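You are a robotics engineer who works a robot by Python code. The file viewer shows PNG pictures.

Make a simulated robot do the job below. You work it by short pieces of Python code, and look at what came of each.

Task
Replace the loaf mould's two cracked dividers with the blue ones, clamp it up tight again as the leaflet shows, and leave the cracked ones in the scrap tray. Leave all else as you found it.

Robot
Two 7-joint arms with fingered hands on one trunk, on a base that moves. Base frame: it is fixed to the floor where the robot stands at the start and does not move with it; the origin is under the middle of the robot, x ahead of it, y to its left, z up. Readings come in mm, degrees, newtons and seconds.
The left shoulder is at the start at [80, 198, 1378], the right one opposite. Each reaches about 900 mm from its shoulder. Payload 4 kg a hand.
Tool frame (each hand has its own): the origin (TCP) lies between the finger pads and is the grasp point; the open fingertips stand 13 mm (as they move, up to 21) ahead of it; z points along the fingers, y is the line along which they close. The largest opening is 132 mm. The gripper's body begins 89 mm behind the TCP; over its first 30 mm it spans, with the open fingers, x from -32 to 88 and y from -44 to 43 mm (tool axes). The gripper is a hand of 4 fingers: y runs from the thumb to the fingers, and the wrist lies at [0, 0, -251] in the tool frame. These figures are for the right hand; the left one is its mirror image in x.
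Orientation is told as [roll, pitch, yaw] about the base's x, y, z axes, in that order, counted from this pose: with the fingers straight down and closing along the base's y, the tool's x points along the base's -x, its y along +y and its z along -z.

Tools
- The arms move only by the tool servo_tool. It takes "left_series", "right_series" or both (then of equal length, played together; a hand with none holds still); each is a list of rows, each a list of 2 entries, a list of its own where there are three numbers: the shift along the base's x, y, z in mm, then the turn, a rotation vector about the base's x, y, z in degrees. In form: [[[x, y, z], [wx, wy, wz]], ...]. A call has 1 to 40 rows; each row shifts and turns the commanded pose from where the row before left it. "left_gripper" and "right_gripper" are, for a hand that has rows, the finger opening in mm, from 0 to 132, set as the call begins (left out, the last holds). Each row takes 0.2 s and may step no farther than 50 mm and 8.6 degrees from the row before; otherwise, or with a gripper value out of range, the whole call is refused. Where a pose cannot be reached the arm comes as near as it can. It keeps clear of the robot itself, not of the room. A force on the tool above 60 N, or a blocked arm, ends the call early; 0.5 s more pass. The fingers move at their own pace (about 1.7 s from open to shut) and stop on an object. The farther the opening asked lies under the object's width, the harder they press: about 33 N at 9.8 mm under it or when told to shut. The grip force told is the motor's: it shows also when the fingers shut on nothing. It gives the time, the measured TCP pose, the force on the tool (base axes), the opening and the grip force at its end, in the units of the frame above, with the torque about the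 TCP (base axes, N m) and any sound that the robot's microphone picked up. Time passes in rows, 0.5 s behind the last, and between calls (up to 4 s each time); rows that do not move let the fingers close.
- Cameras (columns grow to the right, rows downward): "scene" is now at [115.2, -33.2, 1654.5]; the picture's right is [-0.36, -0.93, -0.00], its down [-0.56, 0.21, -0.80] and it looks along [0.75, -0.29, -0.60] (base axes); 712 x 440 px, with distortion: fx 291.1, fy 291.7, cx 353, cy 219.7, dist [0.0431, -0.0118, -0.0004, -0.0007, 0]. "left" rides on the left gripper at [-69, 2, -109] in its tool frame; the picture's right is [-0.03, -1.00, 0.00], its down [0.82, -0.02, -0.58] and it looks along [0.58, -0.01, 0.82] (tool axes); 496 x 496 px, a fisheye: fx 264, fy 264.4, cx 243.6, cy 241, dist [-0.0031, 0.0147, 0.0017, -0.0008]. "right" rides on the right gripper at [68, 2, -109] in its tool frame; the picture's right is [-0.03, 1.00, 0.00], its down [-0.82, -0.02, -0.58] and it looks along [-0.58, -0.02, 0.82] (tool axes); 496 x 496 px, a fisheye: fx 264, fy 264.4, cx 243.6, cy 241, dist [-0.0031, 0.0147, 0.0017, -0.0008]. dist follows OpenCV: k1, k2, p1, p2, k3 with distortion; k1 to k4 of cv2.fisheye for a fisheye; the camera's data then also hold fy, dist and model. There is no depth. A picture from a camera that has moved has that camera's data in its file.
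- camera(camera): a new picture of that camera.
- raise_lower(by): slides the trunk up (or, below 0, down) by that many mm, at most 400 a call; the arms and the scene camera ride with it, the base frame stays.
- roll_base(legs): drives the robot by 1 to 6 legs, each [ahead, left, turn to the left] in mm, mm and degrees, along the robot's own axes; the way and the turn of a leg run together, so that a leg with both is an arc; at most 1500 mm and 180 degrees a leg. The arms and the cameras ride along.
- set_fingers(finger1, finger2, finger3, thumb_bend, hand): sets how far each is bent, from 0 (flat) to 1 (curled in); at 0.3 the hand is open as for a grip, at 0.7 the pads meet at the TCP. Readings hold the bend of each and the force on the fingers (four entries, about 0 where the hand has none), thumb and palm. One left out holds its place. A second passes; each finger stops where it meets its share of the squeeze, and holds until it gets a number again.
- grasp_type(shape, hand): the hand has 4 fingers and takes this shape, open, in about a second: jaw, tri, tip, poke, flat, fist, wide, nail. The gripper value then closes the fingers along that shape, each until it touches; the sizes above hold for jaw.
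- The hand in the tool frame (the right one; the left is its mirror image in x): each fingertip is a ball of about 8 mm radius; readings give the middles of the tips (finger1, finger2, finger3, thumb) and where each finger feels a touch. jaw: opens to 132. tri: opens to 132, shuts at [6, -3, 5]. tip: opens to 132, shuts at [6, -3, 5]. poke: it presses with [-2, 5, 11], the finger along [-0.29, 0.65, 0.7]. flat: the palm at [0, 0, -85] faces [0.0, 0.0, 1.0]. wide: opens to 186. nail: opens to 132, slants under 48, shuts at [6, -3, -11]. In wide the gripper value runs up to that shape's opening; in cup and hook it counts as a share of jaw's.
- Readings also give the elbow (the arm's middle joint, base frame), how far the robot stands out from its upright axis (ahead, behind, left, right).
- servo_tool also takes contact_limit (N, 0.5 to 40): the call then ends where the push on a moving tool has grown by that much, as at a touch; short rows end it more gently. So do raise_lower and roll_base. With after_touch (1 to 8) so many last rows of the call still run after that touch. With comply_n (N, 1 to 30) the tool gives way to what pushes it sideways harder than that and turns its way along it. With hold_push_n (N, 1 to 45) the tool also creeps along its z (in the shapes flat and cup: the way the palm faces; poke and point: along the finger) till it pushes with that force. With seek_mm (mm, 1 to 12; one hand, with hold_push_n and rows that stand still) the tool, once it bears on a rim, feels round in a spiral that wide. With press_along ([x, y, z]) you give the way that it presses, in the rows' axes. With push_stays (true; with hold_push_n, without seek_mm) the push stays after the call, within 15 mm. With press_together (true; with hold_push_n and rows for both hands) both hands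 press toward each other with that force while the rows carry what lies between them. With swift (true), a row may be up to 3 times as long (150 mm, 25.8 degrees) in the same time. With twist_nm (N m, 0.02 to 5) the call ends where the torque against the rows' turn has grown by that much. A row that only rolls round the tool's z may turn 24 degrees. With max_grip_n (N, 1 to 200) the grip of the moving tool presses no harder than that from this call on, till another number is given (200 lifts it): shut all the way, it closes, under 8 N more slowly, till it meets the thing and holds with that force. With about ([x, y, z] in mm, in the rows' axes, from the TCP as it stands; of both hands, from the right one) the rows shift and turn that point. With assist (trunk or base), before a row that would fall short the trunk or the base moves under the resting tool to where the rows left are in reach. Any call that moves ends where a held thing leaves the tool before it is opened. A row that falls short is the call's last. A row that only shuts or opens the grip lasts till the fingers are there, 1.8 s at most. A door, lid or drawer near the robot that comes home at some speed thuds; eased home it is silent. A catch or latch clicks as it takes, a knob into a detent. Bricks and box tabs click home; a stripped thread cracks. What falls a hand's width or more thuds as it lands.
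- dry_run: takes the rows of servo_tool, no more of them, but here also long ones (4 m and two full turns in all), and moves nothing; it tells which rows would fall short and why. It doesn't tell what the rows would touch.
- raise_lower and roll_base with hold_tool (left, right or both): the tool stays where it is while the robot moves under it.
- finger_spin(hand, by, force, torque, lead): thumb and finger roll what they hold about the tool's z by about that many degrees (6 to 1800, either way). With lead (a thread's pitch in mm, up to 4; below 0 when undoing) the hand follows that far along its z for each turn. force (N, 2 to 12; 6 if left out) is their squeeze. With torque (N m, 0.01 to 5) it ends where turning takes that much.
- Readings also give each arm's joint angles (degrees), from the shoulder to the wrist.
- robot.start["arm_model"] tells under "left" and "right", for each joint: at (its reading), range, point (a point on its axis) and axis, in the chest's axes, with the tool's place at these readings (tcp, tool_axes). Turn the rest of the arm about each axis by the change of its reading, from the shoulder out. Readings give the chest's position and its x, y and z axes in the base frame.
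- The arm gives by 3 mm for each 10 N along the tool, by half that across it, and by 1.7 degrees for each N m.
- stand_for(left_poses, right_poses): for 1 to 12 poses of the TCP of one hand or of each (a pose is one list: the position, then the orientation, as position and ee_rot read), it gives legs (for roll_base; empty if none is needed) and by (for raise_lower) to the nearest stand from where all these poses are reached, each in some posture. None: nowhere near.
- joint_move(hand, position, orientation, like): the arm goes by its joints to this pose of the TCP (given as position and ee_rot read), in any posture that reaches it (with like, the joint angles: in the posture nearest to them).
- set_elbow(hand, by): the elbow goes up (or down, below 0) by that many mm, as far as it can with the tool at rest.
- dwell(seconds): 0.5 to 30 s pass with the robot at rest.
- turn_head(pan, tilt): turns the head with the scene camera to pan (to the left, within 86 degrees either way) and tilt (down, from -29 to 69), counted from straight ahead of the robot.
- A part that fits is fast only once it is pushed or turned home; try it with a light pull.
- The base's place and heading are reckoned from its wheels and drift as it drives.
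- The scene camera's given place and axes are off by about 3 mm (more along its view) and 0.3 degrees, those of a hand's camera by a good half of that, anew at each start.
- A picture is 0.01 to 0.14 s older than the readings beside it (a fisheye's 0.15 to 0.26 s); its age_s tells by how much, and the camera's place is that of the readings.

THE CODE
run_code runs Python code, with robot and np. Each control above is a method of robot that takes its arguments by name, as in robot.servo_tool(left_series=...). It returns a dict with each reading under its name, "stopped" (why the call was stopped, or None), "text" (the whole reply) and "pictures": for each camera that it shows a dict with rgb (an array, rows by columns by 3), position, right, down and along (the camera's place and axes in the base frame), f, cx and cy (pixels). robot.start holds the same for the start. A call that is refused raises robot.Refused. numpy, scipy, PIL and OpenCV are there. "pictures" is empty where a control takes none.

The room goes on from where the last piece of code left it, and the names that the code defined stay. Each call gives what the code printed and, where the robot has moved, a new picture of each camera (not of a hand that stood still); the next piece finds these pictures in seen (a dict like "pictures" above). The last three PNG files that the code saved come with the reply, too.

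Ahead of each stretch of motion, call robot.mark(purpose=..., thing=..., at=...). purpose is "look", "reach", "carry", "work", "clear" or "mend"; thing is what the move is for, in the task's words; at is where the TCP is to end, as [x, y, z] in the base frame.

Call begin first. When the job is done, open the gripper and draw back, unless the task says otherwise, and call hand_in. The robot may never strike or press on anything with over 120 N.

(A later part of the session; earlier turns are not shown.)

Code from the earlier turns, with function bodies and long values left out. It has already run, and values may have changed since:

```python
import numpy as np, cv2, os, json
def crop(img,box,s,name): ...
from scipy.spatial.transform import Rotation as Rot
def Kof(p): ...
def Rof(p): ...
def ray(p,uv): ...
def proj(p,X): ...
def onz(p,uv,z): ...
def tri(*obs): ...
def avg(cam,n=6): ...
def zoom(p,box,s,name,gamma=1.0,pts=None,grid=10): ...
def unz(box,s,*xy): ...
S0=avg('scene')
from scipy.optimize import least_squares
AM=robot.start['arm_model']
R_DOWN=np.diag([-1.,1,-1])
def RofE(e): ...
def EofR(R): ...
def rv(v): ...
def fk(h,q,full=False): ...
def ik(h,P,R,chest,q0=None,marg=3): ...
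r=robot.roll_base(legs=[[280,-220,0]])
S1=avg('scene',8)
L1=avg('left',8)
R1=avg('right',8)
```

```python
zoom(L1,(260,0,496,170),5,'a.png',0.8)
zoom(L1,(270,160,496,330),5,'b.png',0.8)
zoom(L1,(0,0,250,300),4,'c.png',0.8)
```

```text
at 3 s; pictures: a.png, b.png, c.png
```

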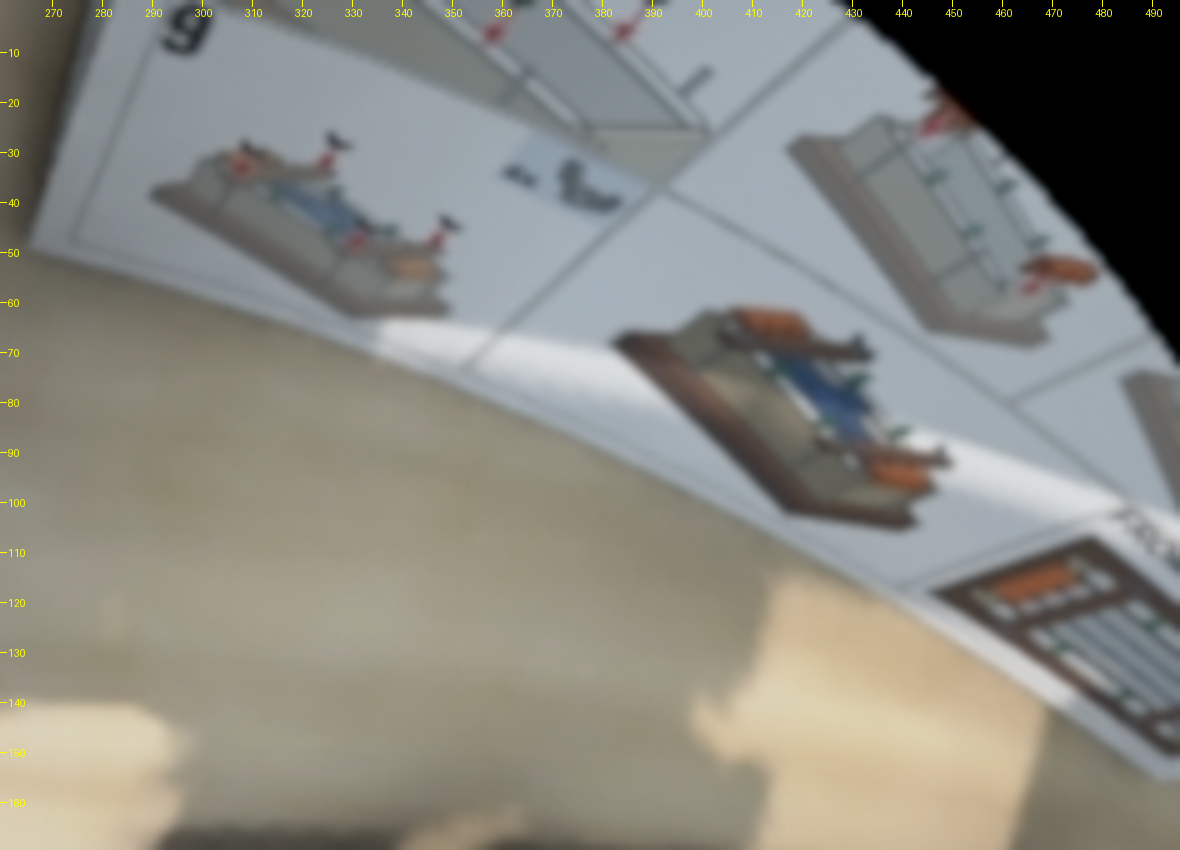

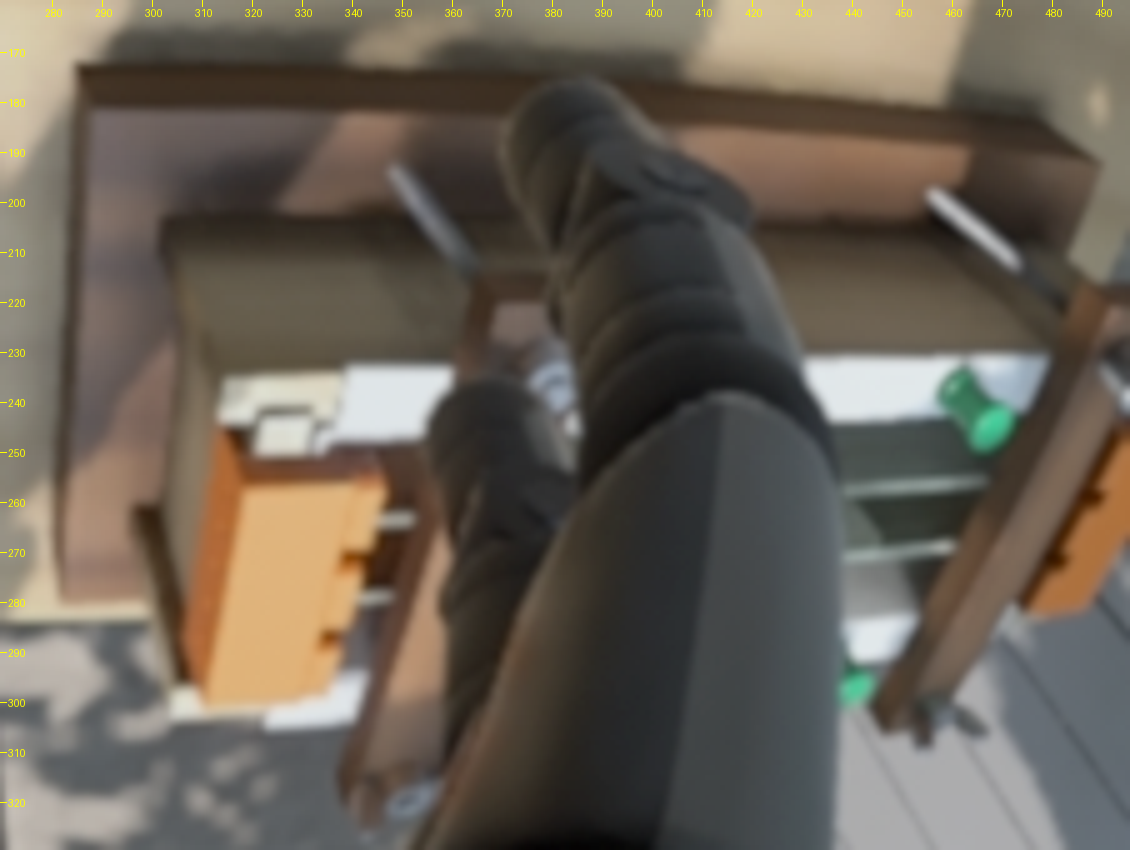

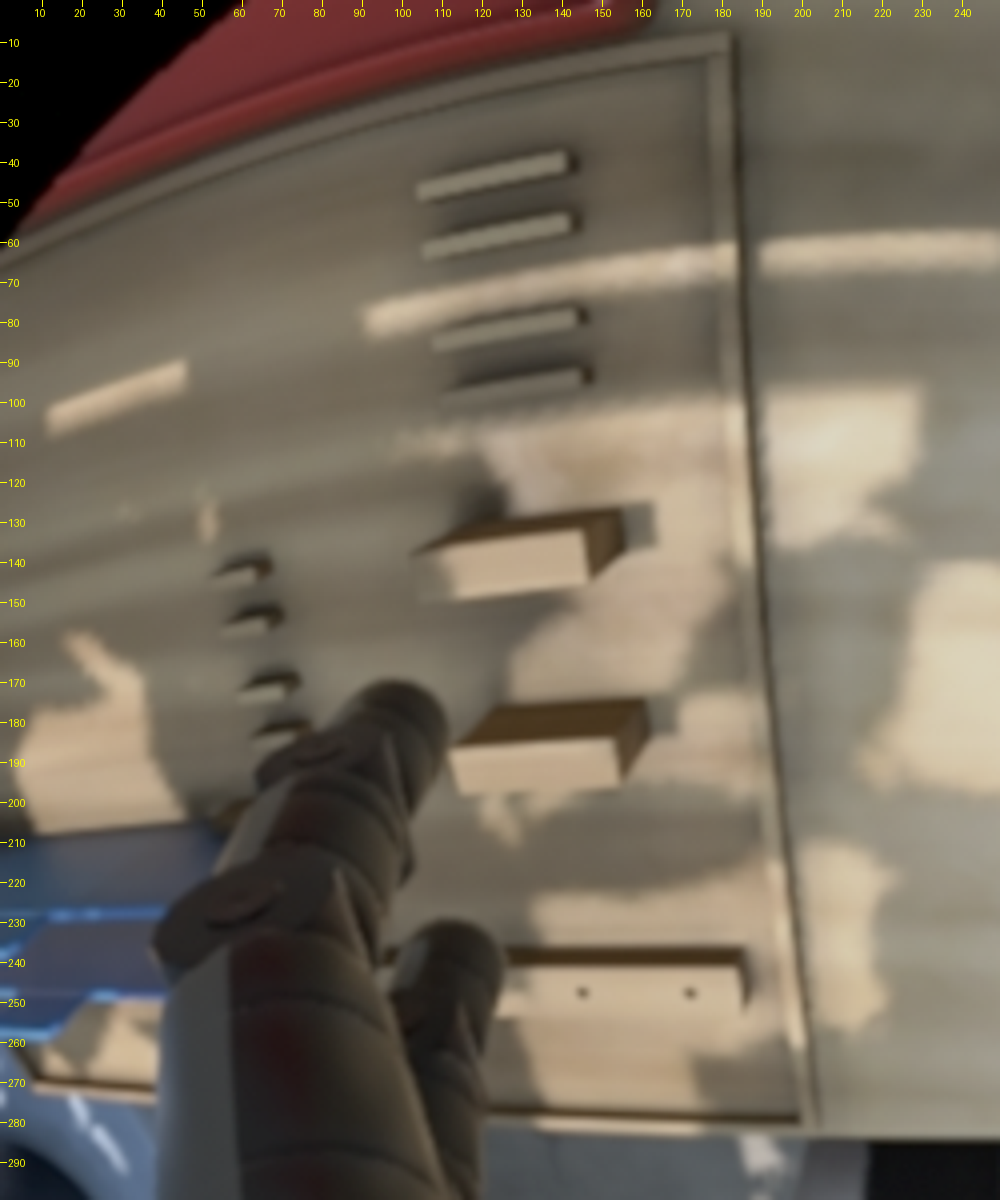

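```python
s=lambda x,y:(S1,unz((300,285),7,(x,y))[0])
rr=lambda x,y:(R1,unz((190,250),4,(x,y))[0])
l=lambda x,y:(L1,unz((270,160),5,(x,y))[0])
print('FL nut',tri(s(418,576),rr(1108,349),l(412,800)))
print('FR nut',tri(s(920,344),rr(397,496),l(935,720)))
print('BL nut',tri(s(262,240),l(552,383)))
print('FR stud foot',tri(s(884,497),rr(356,172)))
print('pin FR top',tri(s(770,352),rr(585,495),l(855,688)))
print('pin BR top',tri(s(632,148),l(990,428)))
print('base FR bottom',tri(s(1063,492),rr(63,72)))
print('base FR top',tri(s(1085,446),rr(52,152)))
print('base FL bottom',tri(s(213,928),rr(1141,40)))
print('base BL top',tri(s(56,444),l(90,108)))
print('base BR top',onz(L1,[l(1100,162)[1]],878))
print('wall FL foot',tri(s(229,768),rr(1075,112)))
print('wall FR top',tri(s(1028,290),rr(123,445)))
print('wall FL top',tri(s(222,660),rr(1188,272),l(170,720)))
print('bar R front-right top',tri(s(969,385),rr(333,436)))
print('bar R front-left top',tri(s(910,414),rr(452,432)))
print('BL stud foot',onz(L1,[l(393,170)[1],l(930,193)[1]],878))
print('F stud foot',onz(S1,[s(414,728)[1],s(884,497)[1]],878))
zoom(R1,(255,335,320,395),16,'a.png',0.8,grid=5)
zoom(R1,(440,310,496,365),16,'b.png',0.8,grid=5)
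```

```text
FL nut (array([ 716.6, -395. ,  986.2]), [3.4, 2.1, 3.7])
FR nut (array([ 729.7, -594.9,  984.9]), [3.7, 2.7, 1.6])
BL nut (array([ 854. , -387.4,  982.9]), [2.3, 2.3])
FR stud foot (array([ 726.4, -594.6,  885. ]), [2.5, 2.5])
pin FR top (array([ 747.4, -544.8,  981.9]), [4.0, 2.1, 2.0])
pin BR top (array([ 843.6, -538.4,  980.2]), [2.9, 2.9])
base FR bottom (array([ 718.4, -680.9,  847.4]), [3.1, 3.1])
base FR top (array([ 715.1, -679.7,  886.4]), [2.5, 2.5])
base FL bottom (array([ 687.4, -309.7,  885.4]), [7.4, 7.4])
base BL top (array([ 865.1, -300.8,  877.9]), [1.5, 1.5])
base BR top [[ 888.3 -679.8  878. ]]
wall FL foot (array([ 724.7, -327.3,  886.8]), [1.6, 1.6])
wall FR top (array([ 743. , -657.3,  962.8]), [3.0, 3.0])
wall FL top (array([ 725.8, -329. ,  962.2]), [2.7, 2.3, 2.5])
bar R front-right top (array([ 713. , -607.6,  976.9]), [4.2, 4.2])
bar R front-left top (array([ 711.2, -581.5,  978.2]), [4.8, 4.8])
BL stud foot [[ 853.2 -389.5  878. ]
 [ 865.8 -594.1  878. ]]
F stud foot [[ 715.3 -392.9  878. ]
 [ 727.3 -595.6  878. ]]
at 3 s; pictures: a.png, b.png
```

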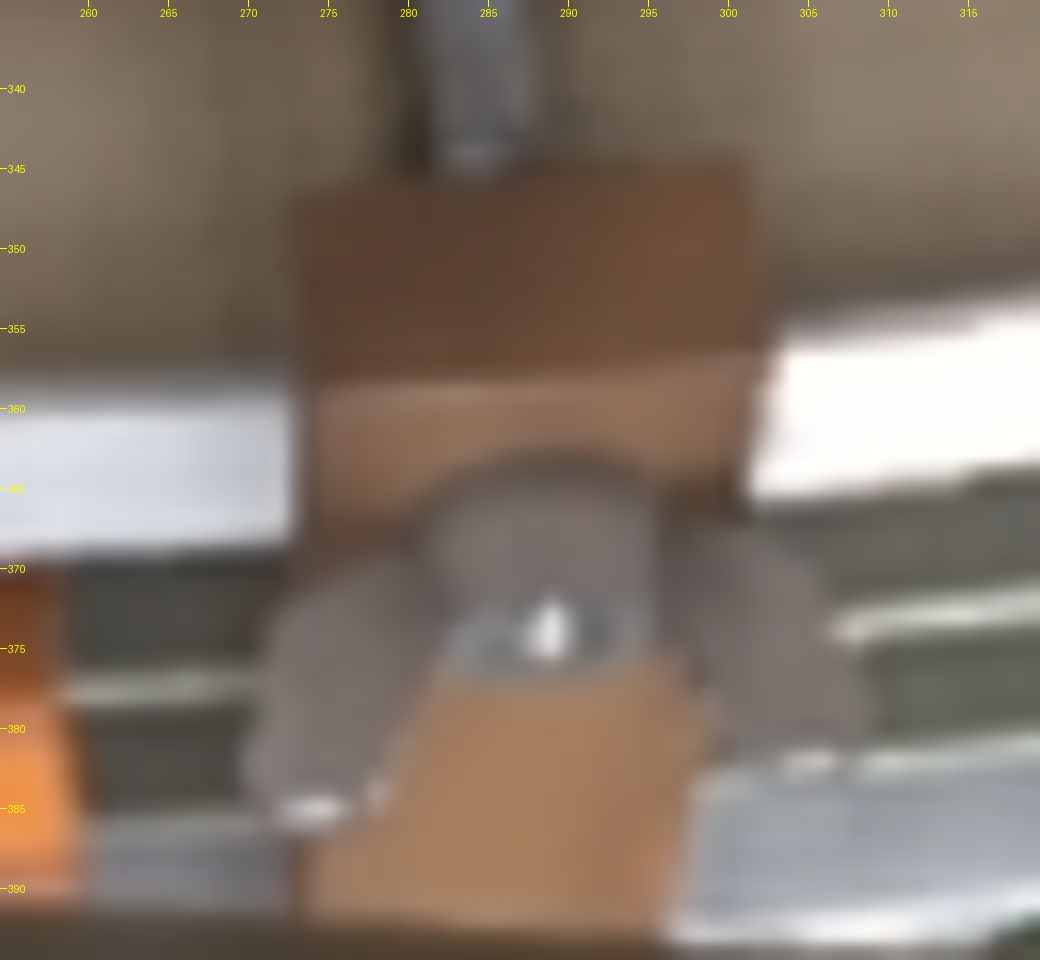

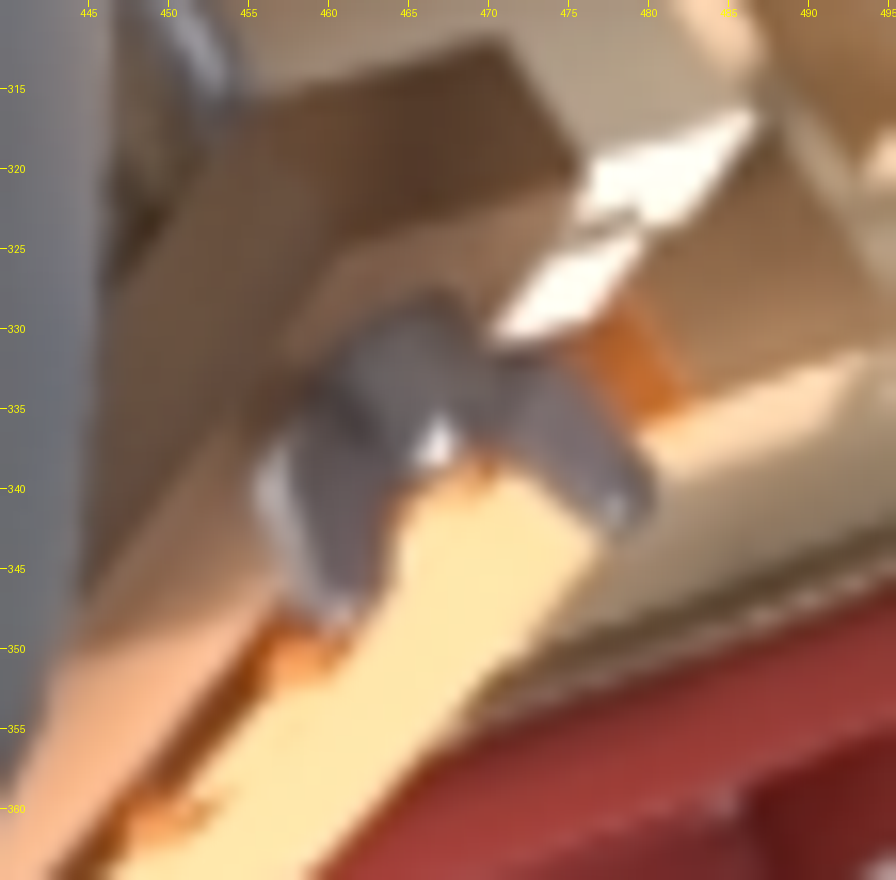

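```python
zoom(S1,(30,270,280,440),4.5,'a.png',0.7)
zoom(S0,(150,205,310,345),7,'b.png',0.7)
def best(h,P,e,ch,n=5):
    b=None; rng=np.random.default_rng(0)
    for i in range(n):
        q0=np.array(AM[h]['at'])+(0 if i==0 else rng.normal(0,40,7))
        q,er=ik(h,P,RofE(e) if np.ndim(e)==1 else e,np.array(ch,float),q0)
        if b is None or er<b[1]-0.5: b=(q,er)
        if er<0.5: break
    return b
for ch in [(291,-226,1378),(291,-226,1300),(320,-290,1378),(320,-290,1425),(320,-290,1300)]:
    print(ch)
    for P,e in [((790,-490,975),(0,0,90)),((790,-490,1100),(0,0,90)),((790,-490,975),(0,0,-90)),((770,160,940),(0,0,90)),((770,160,940),(0,0,-90)),((1100,20,910),Rot.from_euler('y',-55,degrees=True).as_matrix()@RofE((0,0,90))),((1100,20,910),Rot.from_euler('y',-55,degrees=True).as_matrix()@RofE((0,0,-90)))]:
        q,er=best('left',P,e,ch); print('  L',P,round(er),q.round())
```

```text
(291, -226, 1378)
  L (790, -490, 975) 0 [-48.  71. -11.  28. 146. 107.  14.]
  L (790, -490, 1100) 0 [-48.  72.  -8.  45. 126. 140.  -7.]
  L (790, -490, 975) 0 [ -48.   70.   -9.   27.  146.  107. -166.]
  L (770, 160, 940) 0 [ 25.  17.  10.  91. 108. 161. -97.]
  L (770, 160, 940) 213 [   3.  -25.   92.    5.  132.   70. -169.]
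  L (1100, 20, 910) 26 [  2.  33.  30.   5. 161.  15.  10.]
  L (1100, 20, 910) 17 [  5.  73. -23.   5.  85.  -5. -85.]
(291, -226, 1300)
  L (790, -490, 975) 0 [-48.  69.  -9.  43. 133. 130.   1.]
  L (790, -490, 1100) 0 [-48.  80.  -8.  44. 113. 156. -19.]
  L (790, -490, 975) 0 [ -48.   64.   23.    5.  143.  112. -169.]
  L (770, 160, 940) 0 [ 25.  -3.  64.  56. 108. 161. -97.]
  L (770, 160, 940) 250 [   1.  -18.   92.    5.  128.   80. -169.]
  L (1100, 20, 910) 27 [  2.  40. -12.  72. 161.  54. -12.]
  L (1100, 20, 910) 40 [   1.   21.   53.    5.  156.   25. -169.]
(320, -290, 1378)
  L (790, -490, 975) 0 [-45.  47.  -6.  68. 126. 140.  -9.]
  L (790, -490, 1100) 0 [-45.  37.  41.  40. 109. 161. -26.]
  L (790, -490, 975) 6 [ -46.   30.   56.    5.  144.  110. -169.]
  L (770, 160, 940) 0 [  34.   21.    4.   93.  108.  161. -106.]
  L (770, 160, 940) 235 [  11.  -28.   92.    5.  128.   63. -169.]
  L (1100, 20, 910) 52 [  6.  36. -12.  63. 161.  39.  -6.]
  L (1100, 20, 910) 50 [   7.   23.   40.    5.  160.   13. -169.]
(320, -290, 1425)
  L (790, -490, 975) 0 [-45.  46.  -7.  63. 135. 127.   0.]
  L (790, -490, 1100) 0 [-45.  41.  19.  58. 109. 161. -26.]
  L (790, -490, 975) 0 [ -45.   30.   44.   15.  146.  108. -169.]
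  L (770, 160, 940) 0 [ 34.  22.  -3.  91. 125. 142. -89.]
  L (770, 160, 940) 215 [  12.  -32.   92.    5.  130.   58. -169.]
  L (1100, 20, 910) 6 [ 13.  68. -23.   5. 112. -13.  66.]
  L (1100, 20, 910) 0 [ 13.  34.  24.   5.  55. -15. -54.]
(320, -290, 1300)
  L (790, -490, 975) 0 [-45.  41.  19.  58. 109. 161. -26.]
  L (790, -490, 1100) 0 [-45.  43.  58.  17. 109. 161. -26.]
  L (790, -490, 975) 31 [ -47.   29.   65.    5.  138.  119. -169.]
  L (770, 160, 940) 0 [  34.   -1.   62.   56.  108.  161. -106.]
  L (770, 160, 940) 272 [   9.  -22.   92.    5.  125.   72. -169.]
  L (1100, 20, 910) 44 [  7.  36. -12.  80. 161.  60. -19.]
  L (1100, 20, 910) 63 [   5.   12.   62.    5.  156.   23. -169.]
at 3 s; pictures: a.png, b.png
```

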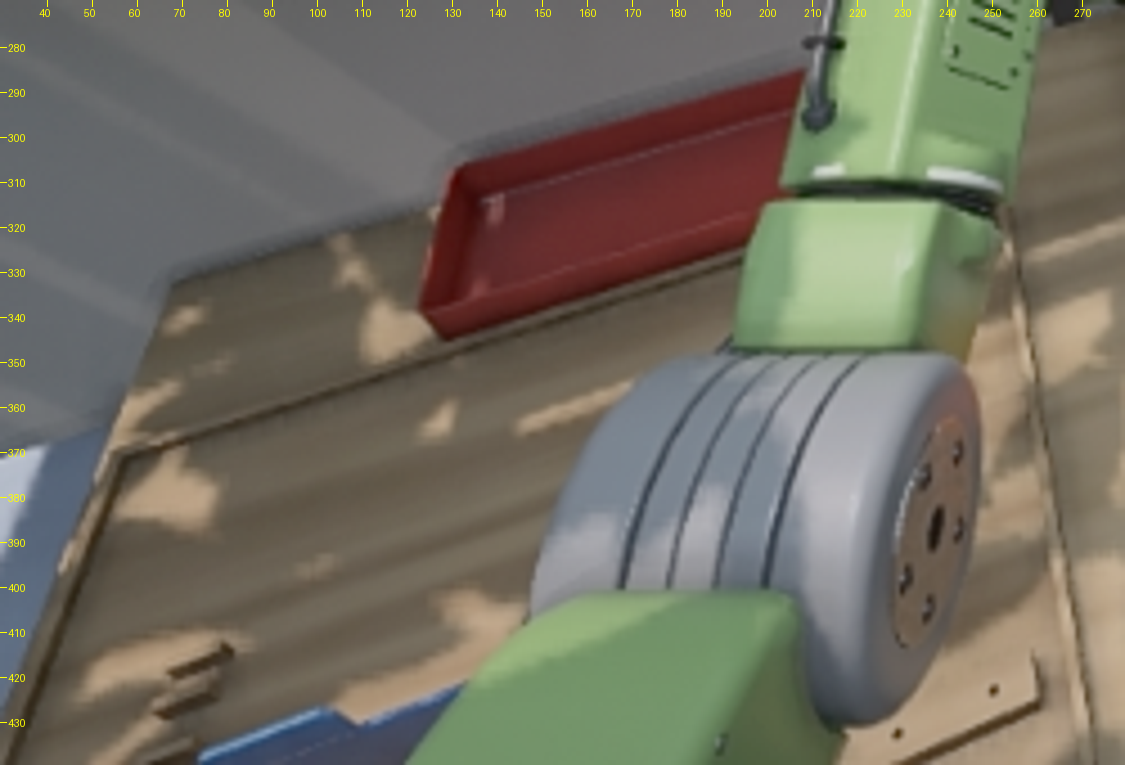

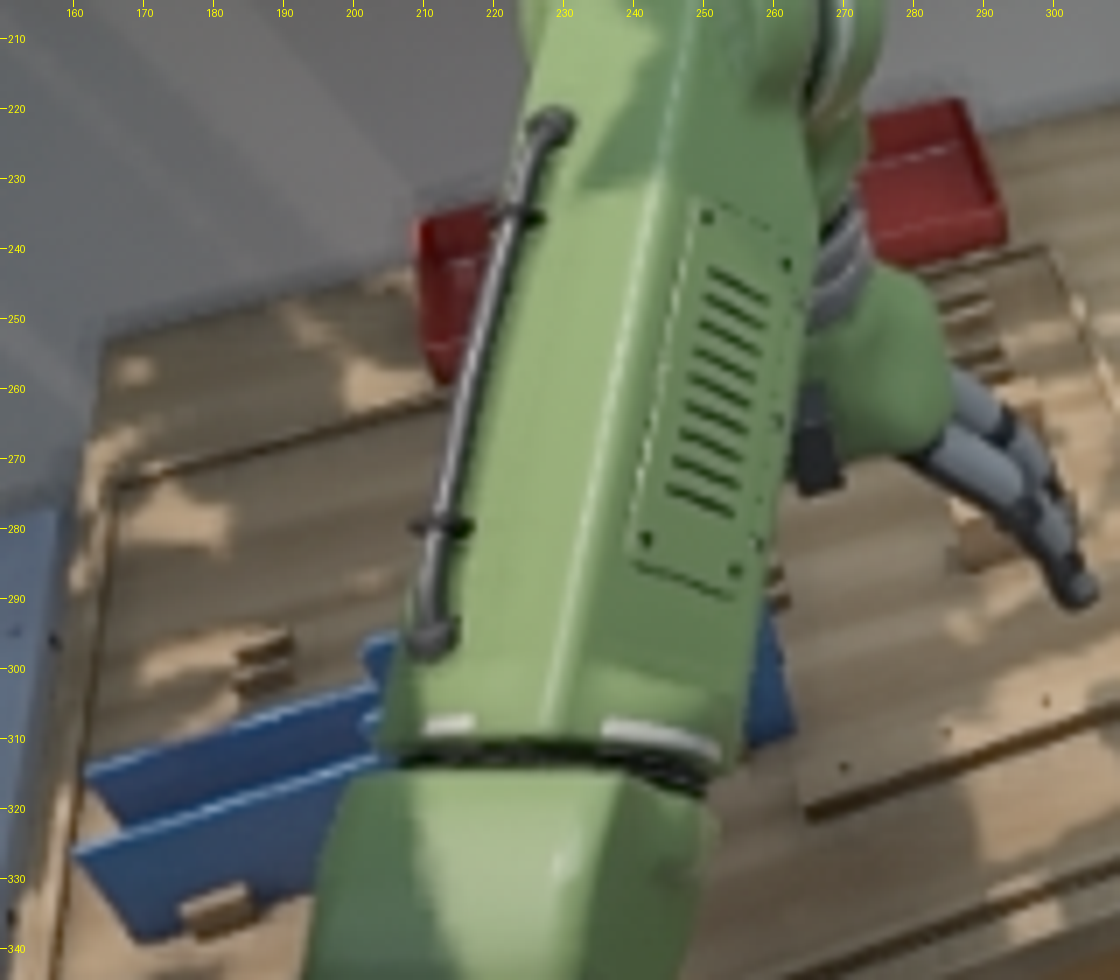

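```python
ST={'r':r}
def upd(res):
    if 'right_position' in res: ST['r']=res
    return res
def pose(h): 
    r=ST['r']; return np.array(r[h+'_position'],float),RofE(r[h+'_ee_rot'])
def show(res=None,hs=('right',)):
    res=res or ST['r']
    for h in hs:
        print(f"t={res['clock']} {h} P",np.array(res[h+'_position']),'E',np.array(res[h+'_ee_rot']),'F',res[h+'_ft_force'],'M',res[h+'_moment'],'w',res[h+'_width'],'g',res[h+'_grasp_force'],'q',np.array(res[h+'_joint angles']).round(), 'STOP:'+str(res['stopped']) if res['stopped'] else '')
    for k in res:
        if 'sound' in k or 'heard' in k: print(k,res[k])
from scipy.interpolate import PchipInterpolator
def plan(P0,R0,wps,n=None,v=35,w=7.5):
    """wps: list of (pos, rotvec-from-start in deg, base axes). smooth path, eased."""
    X=[np.r_[P0,0,0,0]]+[np.r_[np.array(p,float),np.array(a,float)] for p,a in wps]; X=np.array(X)
    d=np.maximum(np.linalg.norm(np.diff(X[:,:3],axis=0),axis=1)/v,np.linalg.norm(np.diff(X[:,3:],axis=0),axis=1)/w)+1e-3
    s=np.r_[0,np.cumsum(d)]; f=PchipInterpolator(s,X) 
    N=n or int(np.ceil(s[-1]))+2
    while True:
        vel=np.ones(N)
        if N>=4: vel[0]=vel[-1]=0.4; vel[1]=vel[-2]=0.8
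        u=np.r_[0,np.cumsum(vel)]/vel.sum()*s[-1]; Y=f(u); rows=[]
        for a,b in zip(Y[:-1],Y[1:]):
            dr=np.degrees(Rot.from_matrix(rv(b[3:])@rv(a[3:]).T).as_rotvec())
            rows.append([[float(x) for x in (b[:3]-a[:3])],[float(x) for x in dr]])
        if max(np.linalg.norm(x[0]) for x in rows)<49 and max(np.linalg.norm(x[1]) for x in rows)<8.5: return rows
        N+=1
def rel(R0,e):
    R=RofE(e) if np.ndim(e)==1 else e
    return np.degrees(Rot.from_matrix(R@R0.T).as_rotvec())
def path(h,wps,**k):
    P0,R0=pose(h); return plan(P0,R0,[(p,rel(R0,e)) for p,e in wps],**k)
Z=[[0,0,0],[0,0,0]]
def pad(a,n): return a+[Z]*(n-len(a))
def servo(**k): return upd(robot.servo_tool(**k))
def both(Lr,Rr,**k):
    n=max(len(Lr),len(Rr)); return servo(left_series=pad(Lr,n),right_series=pad(Rr,n),**k)
Rr=path('right',[((630,-620,1030),(0,0,-20)),((700,-595,1045),(0,0,-50))])
Lr=path('left',[((860,-60,1075),(0,0,50)),((820,60,1060),(0,0,90))])
print(len(Rr),len(Lr))
n=max(len(Rr),len(Lr))
print(robot.dry_run(left_series=pad(Lr,n),right_series=pad(Rr,n))['text'])
ch=np.array(r['chest position'])
for P in [(729,-595,995),(717,-395,995),(854,-387,995),(866,-591,995)]:
    q,e=ik('right',P,RofE((0,0,0)),ch,r['right_joint angles']); print(P,q.round(),e)
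# wing directions from the right-hand and scene pictures
a=unz((255,335),16,(315,808),(825,762)); print('FR wings',onz(R1,a,994))
a=unz((440,310),16,(340,612),(618,510)); print('FL wings',onz(R1,a,994))
```

```text
9 14
right hand would fall short: row 1, 2, 3, 4, 5, 6, 7, 8, 9 (row 1: the arm would meet the robot's body; short by 11.0 mm and 3.0 degrees; another posture of the arm reaches the last pose; with assist the robot looks for a place from which the rows are in reach)
left fingertips at the last pose, as now bent (base frame): [[743.0, 80.0, 1056.0], [743.0, 44.0, 1056.0], [891.0, 44.0, 1056.0], [891.0, 80.0, 1056.0]]
right fingertips at the last pose, as now bent (base frame): [[744.0, -532.0, 1042.0], [767.0, -559.0, 1042.0], [654.0, -654.0, 1042.0], [630.0, -626.0, 1042.0]]
(729, -595, 995) [ 26. -14.  66.  66. 108. 161.  -7.] 6.670223623225559e-05
(717, -395, 995) [ -5. -29.  74.  72. 109. 161.  23.] 9.586556048971527e-05
(854, -387, 995) [ -4.  13.  42.  61. 114. 155.  28.] 0.0006935502532894691
(866, -591, 995) [ 19.  24.  34.  54. 121. 146.  12.] 0.00021681979522471617
FR wings [[ 739.9 -608.9  994. ]
 [ 738.5 -579.5  994. ]]
FL wings [[ 727.7 -399.5  994. ]
 [ 725.  -370.8  994. ]]
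at 3 s; pictures: scene
```

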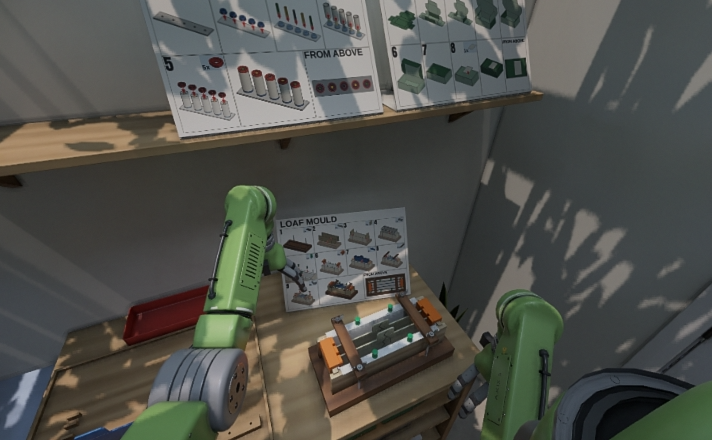

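```python
robot.mark(purpose="reach", thing="front right wing nut", at=[729,-595,995])
upd(robot.raise_lower(by=45)); show(hs=('right','left'))
Rr=path('right',[((640,-617,1037),(0,0,-20)),((700,-595,1045),(0,0,-50))])
Lr=path('left',[((860,-60,1095),(0,0,50)),((820,60,1070),(0,0,90))])
n=max(len(Rr),len(Lr))
print(robot.dry_run(left_series=pad(Lr,n),right_series=pad(Rr,n))['text'])
```

```text
t=4.0 right P [ 576.3 -634.  1031.7] E [0.1 0.1 0.1] F [0.2, 1.4, -0.3] M [-0.04, 0.01, 0.0] w 132.0 g 0.2 q [ 46. -40.  72.  86. 106. 164. -30.] 
t=4.0 left P [ 923.4 -244.4 1129.2] E [0.  0.1 0.1] F [-1.1, 0.0, 0.2] M [0.0, -0.02, 0.03] w 132.1 g 0.2 q [ -22.   57.    2.   56.  112.  157. -136.] 
every row is in reach
left fingertips at the last pose, as now bent (base frame): [[744.0, 80.0, 1066.0], [744.0, 44.0, 1066.0], [892.0, 44.0, 1066.0], [892.0, 80.0, 1066.0]]
right fingertips at the last pose, as now bent (base frame): [[744.0, -532.0, 1041.0], [767.0, -559.0, 1041.0], [654.0, -654.0, 1041.0], [631.0, -627.0, 1041.0]]
at 4 s; pictures: scene, right, left
```

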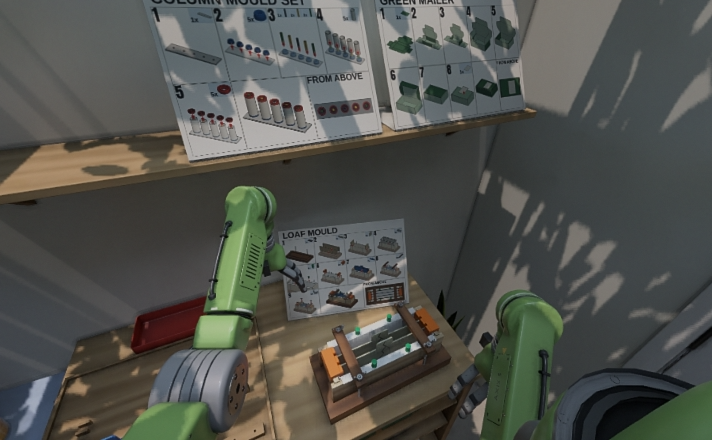

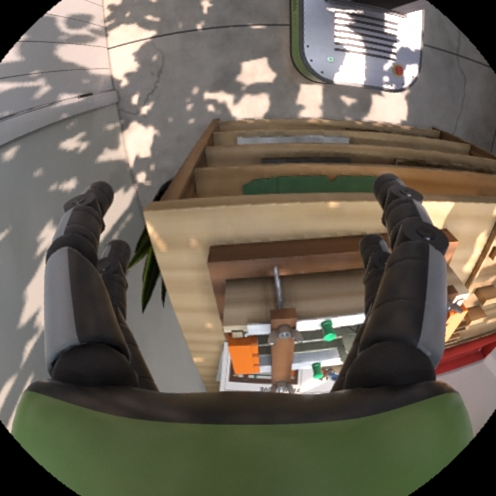

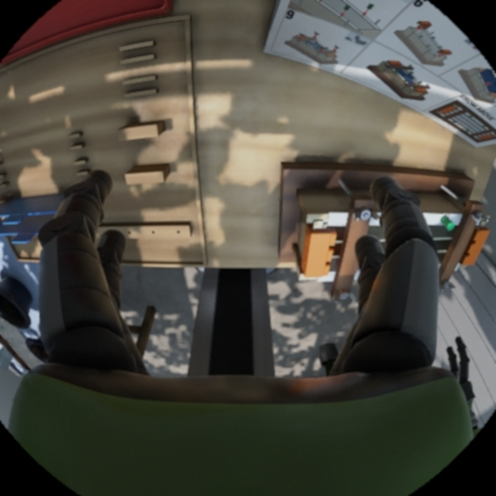

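```python
S2=avg('scene',6); L2=avg('left',6); R2=avg('right',6)
Rr=path('right',[((660,-612,1040),(0,0,-35)),((729,-595,1030),(0,0,-87))])
n=max(len(Rr),len(Lr))
print(robot.dry_run(left_series=pad(Lr,n),right_series=pad(Rr,n))['text'])
both(Lr,Rr,right_gripper=36,left_gripper=36); show(hs=('right','left'))
print(ST['r']['right_fingertips'])
R3=avg('right',6); L3=avg('left',6); S3=avg('scene',6)
zoom(R3,(150,130,340,330),6,'a.png',0.8,pts=proj(R3,[(729,-595,985)]))
```

```text
right hand would fall short: row 1 (row 1: the arm would meet the robot's body; short by 4.0 mm and 1.0 degrees; another posture of the arm reaches the last pose; with assist the robot looks for a place from which the rows are in reach)
left fingertips at the last pose, as now bent (base frame): [[744.0, 80.0, 1066.0], [744.0, 44.0, 1066.0], [892.0, 44.0, 1066.0], [892.0, 80.0, 1066.0]]
right fingertips at the last pose, as now bent (base frame): [[801.0, -571.0, 1026.0], [802.0, -607.0, 1026.0], [655.0, -615.0, 1026.0], [653.0, -579.0, 1026.0]]
t=4.7 right P [ 580.6 -630.4 1031.4] E [ 0.2  0.1 -1.3] F [1.1, -1.1, -0.7] M [0.0, -0.02, 0.0] w 112.7 g 0.0 q [ 45. -40.  72.  86. 105. 165. -28.] 
t=4.7 left P [ 918.9 -232.4 1126. ] E [0.1 0.  2.9] F [0.4, -0.1, -0.1] M [0.07, 0.01, -0.01] w 112.0 g 0.0 q [ -21.   54.    5.   58.  108.  161. -138.] 
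[[17.9, 60.2, 5.4], [-17.8, 60.2, 6.7], [-17.8, -59.8, 5.3], [17.6, -60.0, 6.4]]
at 6 s; pictures: scene, right, left, a.png
```

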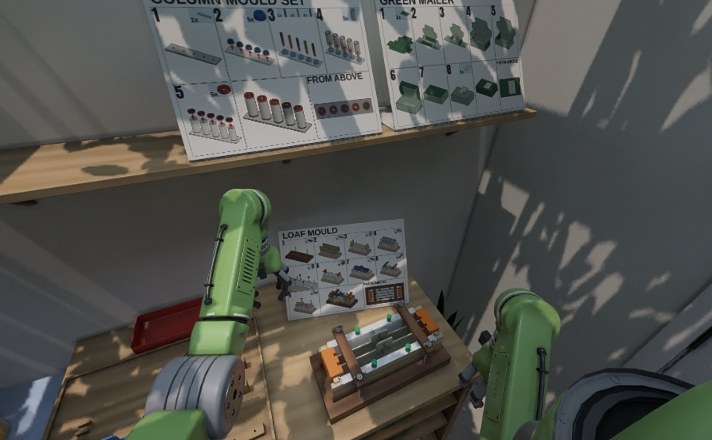

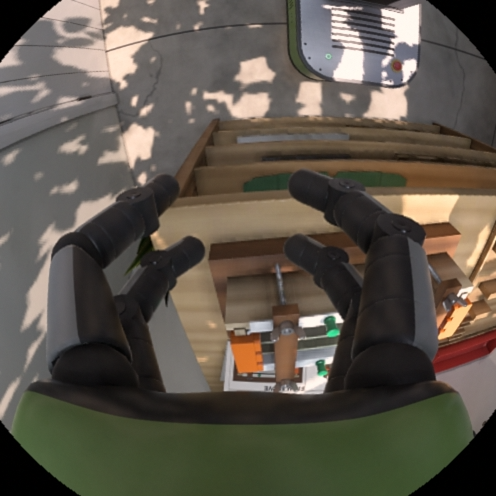

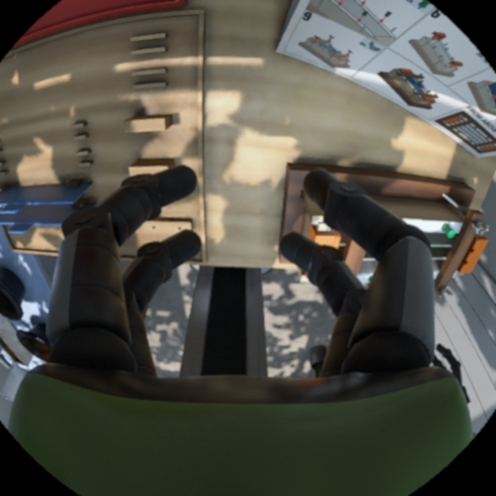

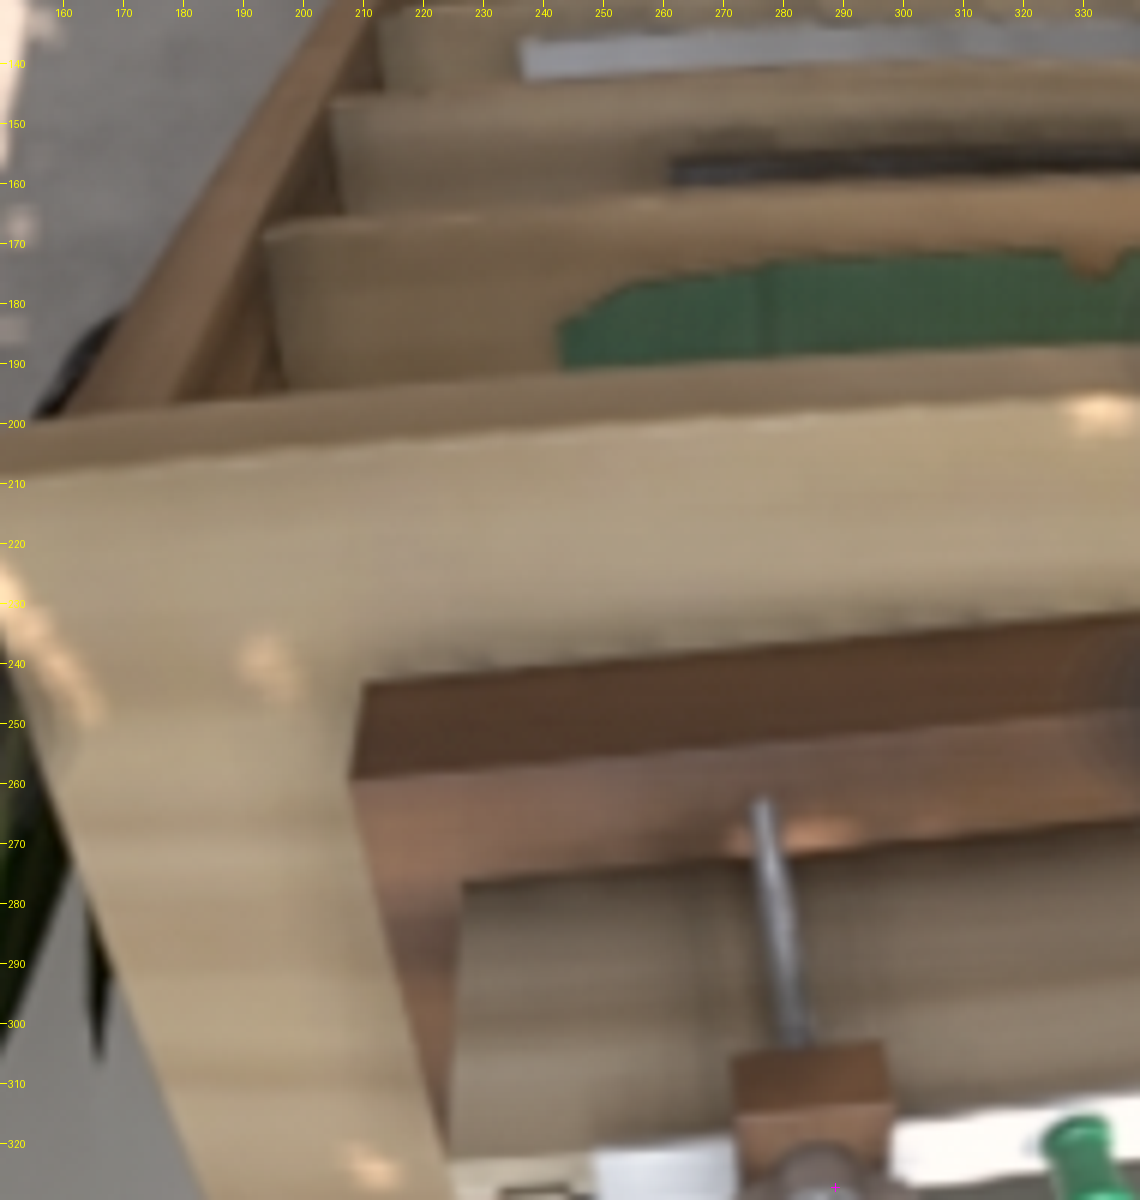

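```python
upd(robot.dwell(seconds=0.5)) if False else None
def ok(Lr=None,Rr=None):
    k={}
    if Lr and Rr:
        n=max(len(Lr),len(Rr)); k=dict(left_series=pad(Lr,n),right_series=pad(Rr,n))
    elif Lr: k=dict(left_series=Lr)
    else: k=dict(right_series=Rr)
    t=robot.dry_run(**k)['text']
    if 'every row is in reach' in t: return True
    print(t); return False
Rr=path('right',[((640,-628,1030),(0,0,-22)),((729,-595,1030),(0,0,-87))])
Lr=path('left',[((860,-60,1095),(0,0,50)),((820,60,1070),(0,0,90))])
if ok(Lr,Rr):
    both(Lr,Rr,right_gripper=36,left_gripper=36); show(hs=('right','left'))
    print(ST['r']['right_fingertips'])
    R3=avg('right',6); L3=avg('left',6); S3=avg('scene',6)
    zoom(R3,(150,130,340,330),6,'a.png',0.8,pts=proj(R3,[(729,-595,985)]))
```

```text
t=9.7 right P [ 728.8 -595.2 1030.7] E [ -0.4  -0.1 -87. ] F [0.4, -0.2, 0.1] M [-0.01, -0.03, 0.01] w 36.8 g 0.0 q [ 26. -10.  54.  74. 104. 165.  76.] 
t=9.7 left P [ 818.1   61.1 1072.9] E [-0.1  0.2 90. ] F [0.2, -0.7, 0.5] M [0.03, -0.01, 0.05] w 35.1 g 0.1 q [ 11.  -2.  70.  46. 118. 150. -73.] 
[[18.4, 26.3, 5.6], [-17.9, 26.8, 4.7], [-17.7, -25.4, 5.4], [17.8, -26.1, 5.1]]
at 10 s; pictures: scene, right, left, a.png
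```

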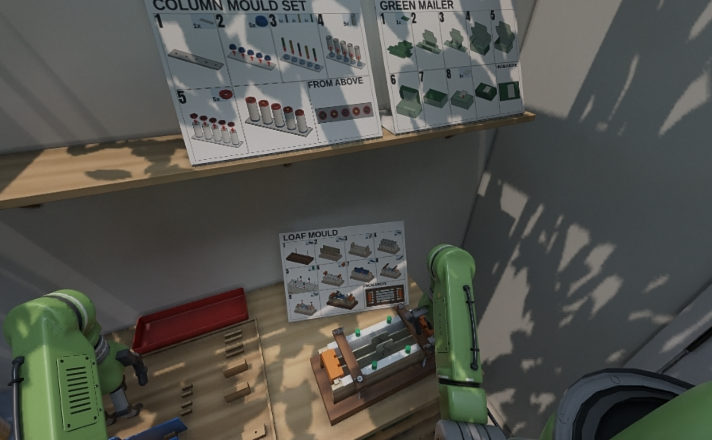

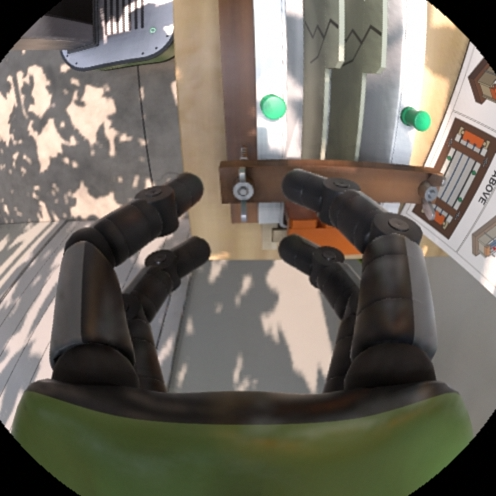

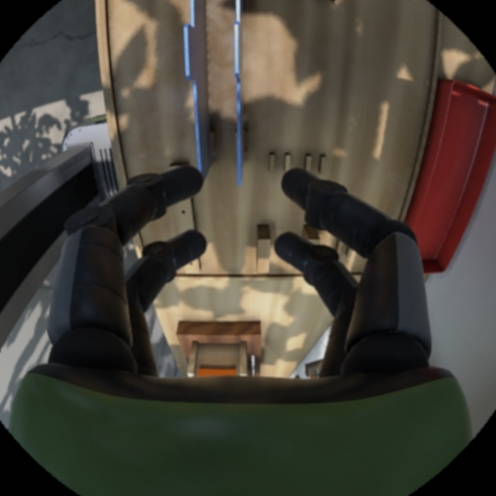

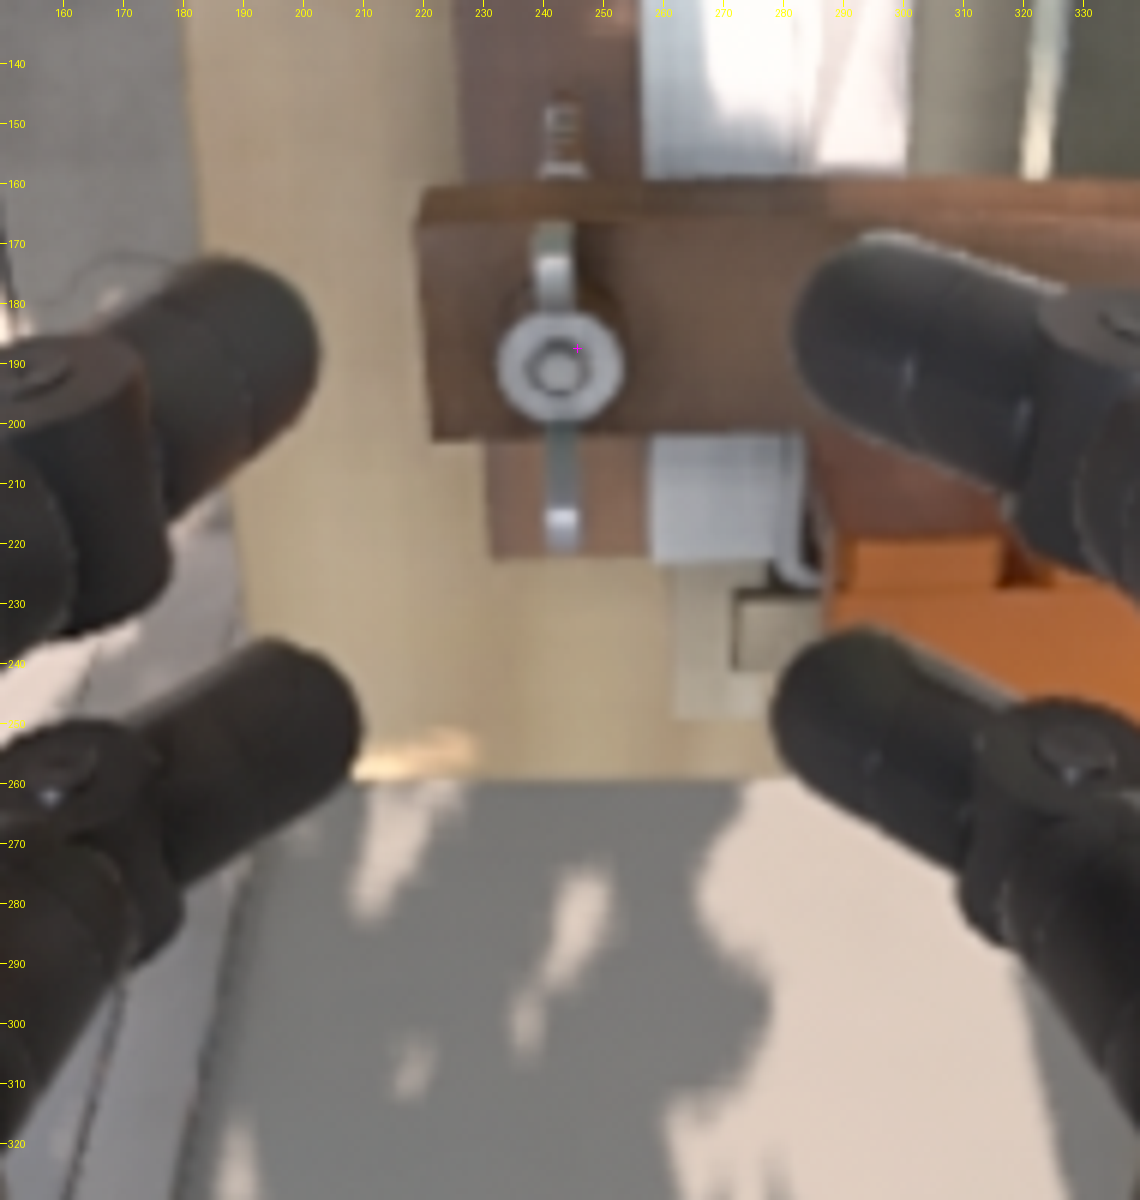

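```python
np.set_printoptions(suppress=True,precision=2,linewidth=160)
P,R=pose('right')
tips=np.array([[18,26,5],[-18,26,5],[-18,-26,5],[18,-26,5]])
tp=proj(R3,P+tips@R.T); print(tp)
print('cam in tool',(R3['position']-P)@R, R.T@Rof(R3))
zoom(R2,(255,295,320,355),14,'b.png',0.8,grid=5)
def circ(p,X,r,n=24):
    d=np.array(X)-p['position']; d/=np.linalg.norm(d); a=np.cross(d,[1,0.3,0.2]); a/=np.linalg.norm(a); b=np.cross(d,a)
    return proj(p,[X+r*(a*np.cos(t)+b*np.sin(t)) for t in np.linspace(0,2*np.pi,n,endpoint=False)])
pts=np.vstack([circ(R3,P+R@t,8) for t in tips])
zoom(R3,(160,150,330,280),7,'a.png',0.7,pts=pts)
zoom(R3,(250,0,496,260),4.5,'c.png',0.8)
print(tri((R3,(242.6,190.7)),(R1,(288.7,374.3))))
```

```text
[[299.12 187.5 ]
 [293.47 248.13]
 [198.82 250.05]
 [190.24 189.92]]
cam in tool [  68.52    0.73 -109.43] [[-0.02 -0.82 -0.58]
 [ 1.   -0.02 -0.01]
 [-0.   -0.58  0.82]]
(array([ 727.2, -595.9,  989.4]), [0.6, 0.6])
at 10 s; pictures: b.png, a.png, c.png
```

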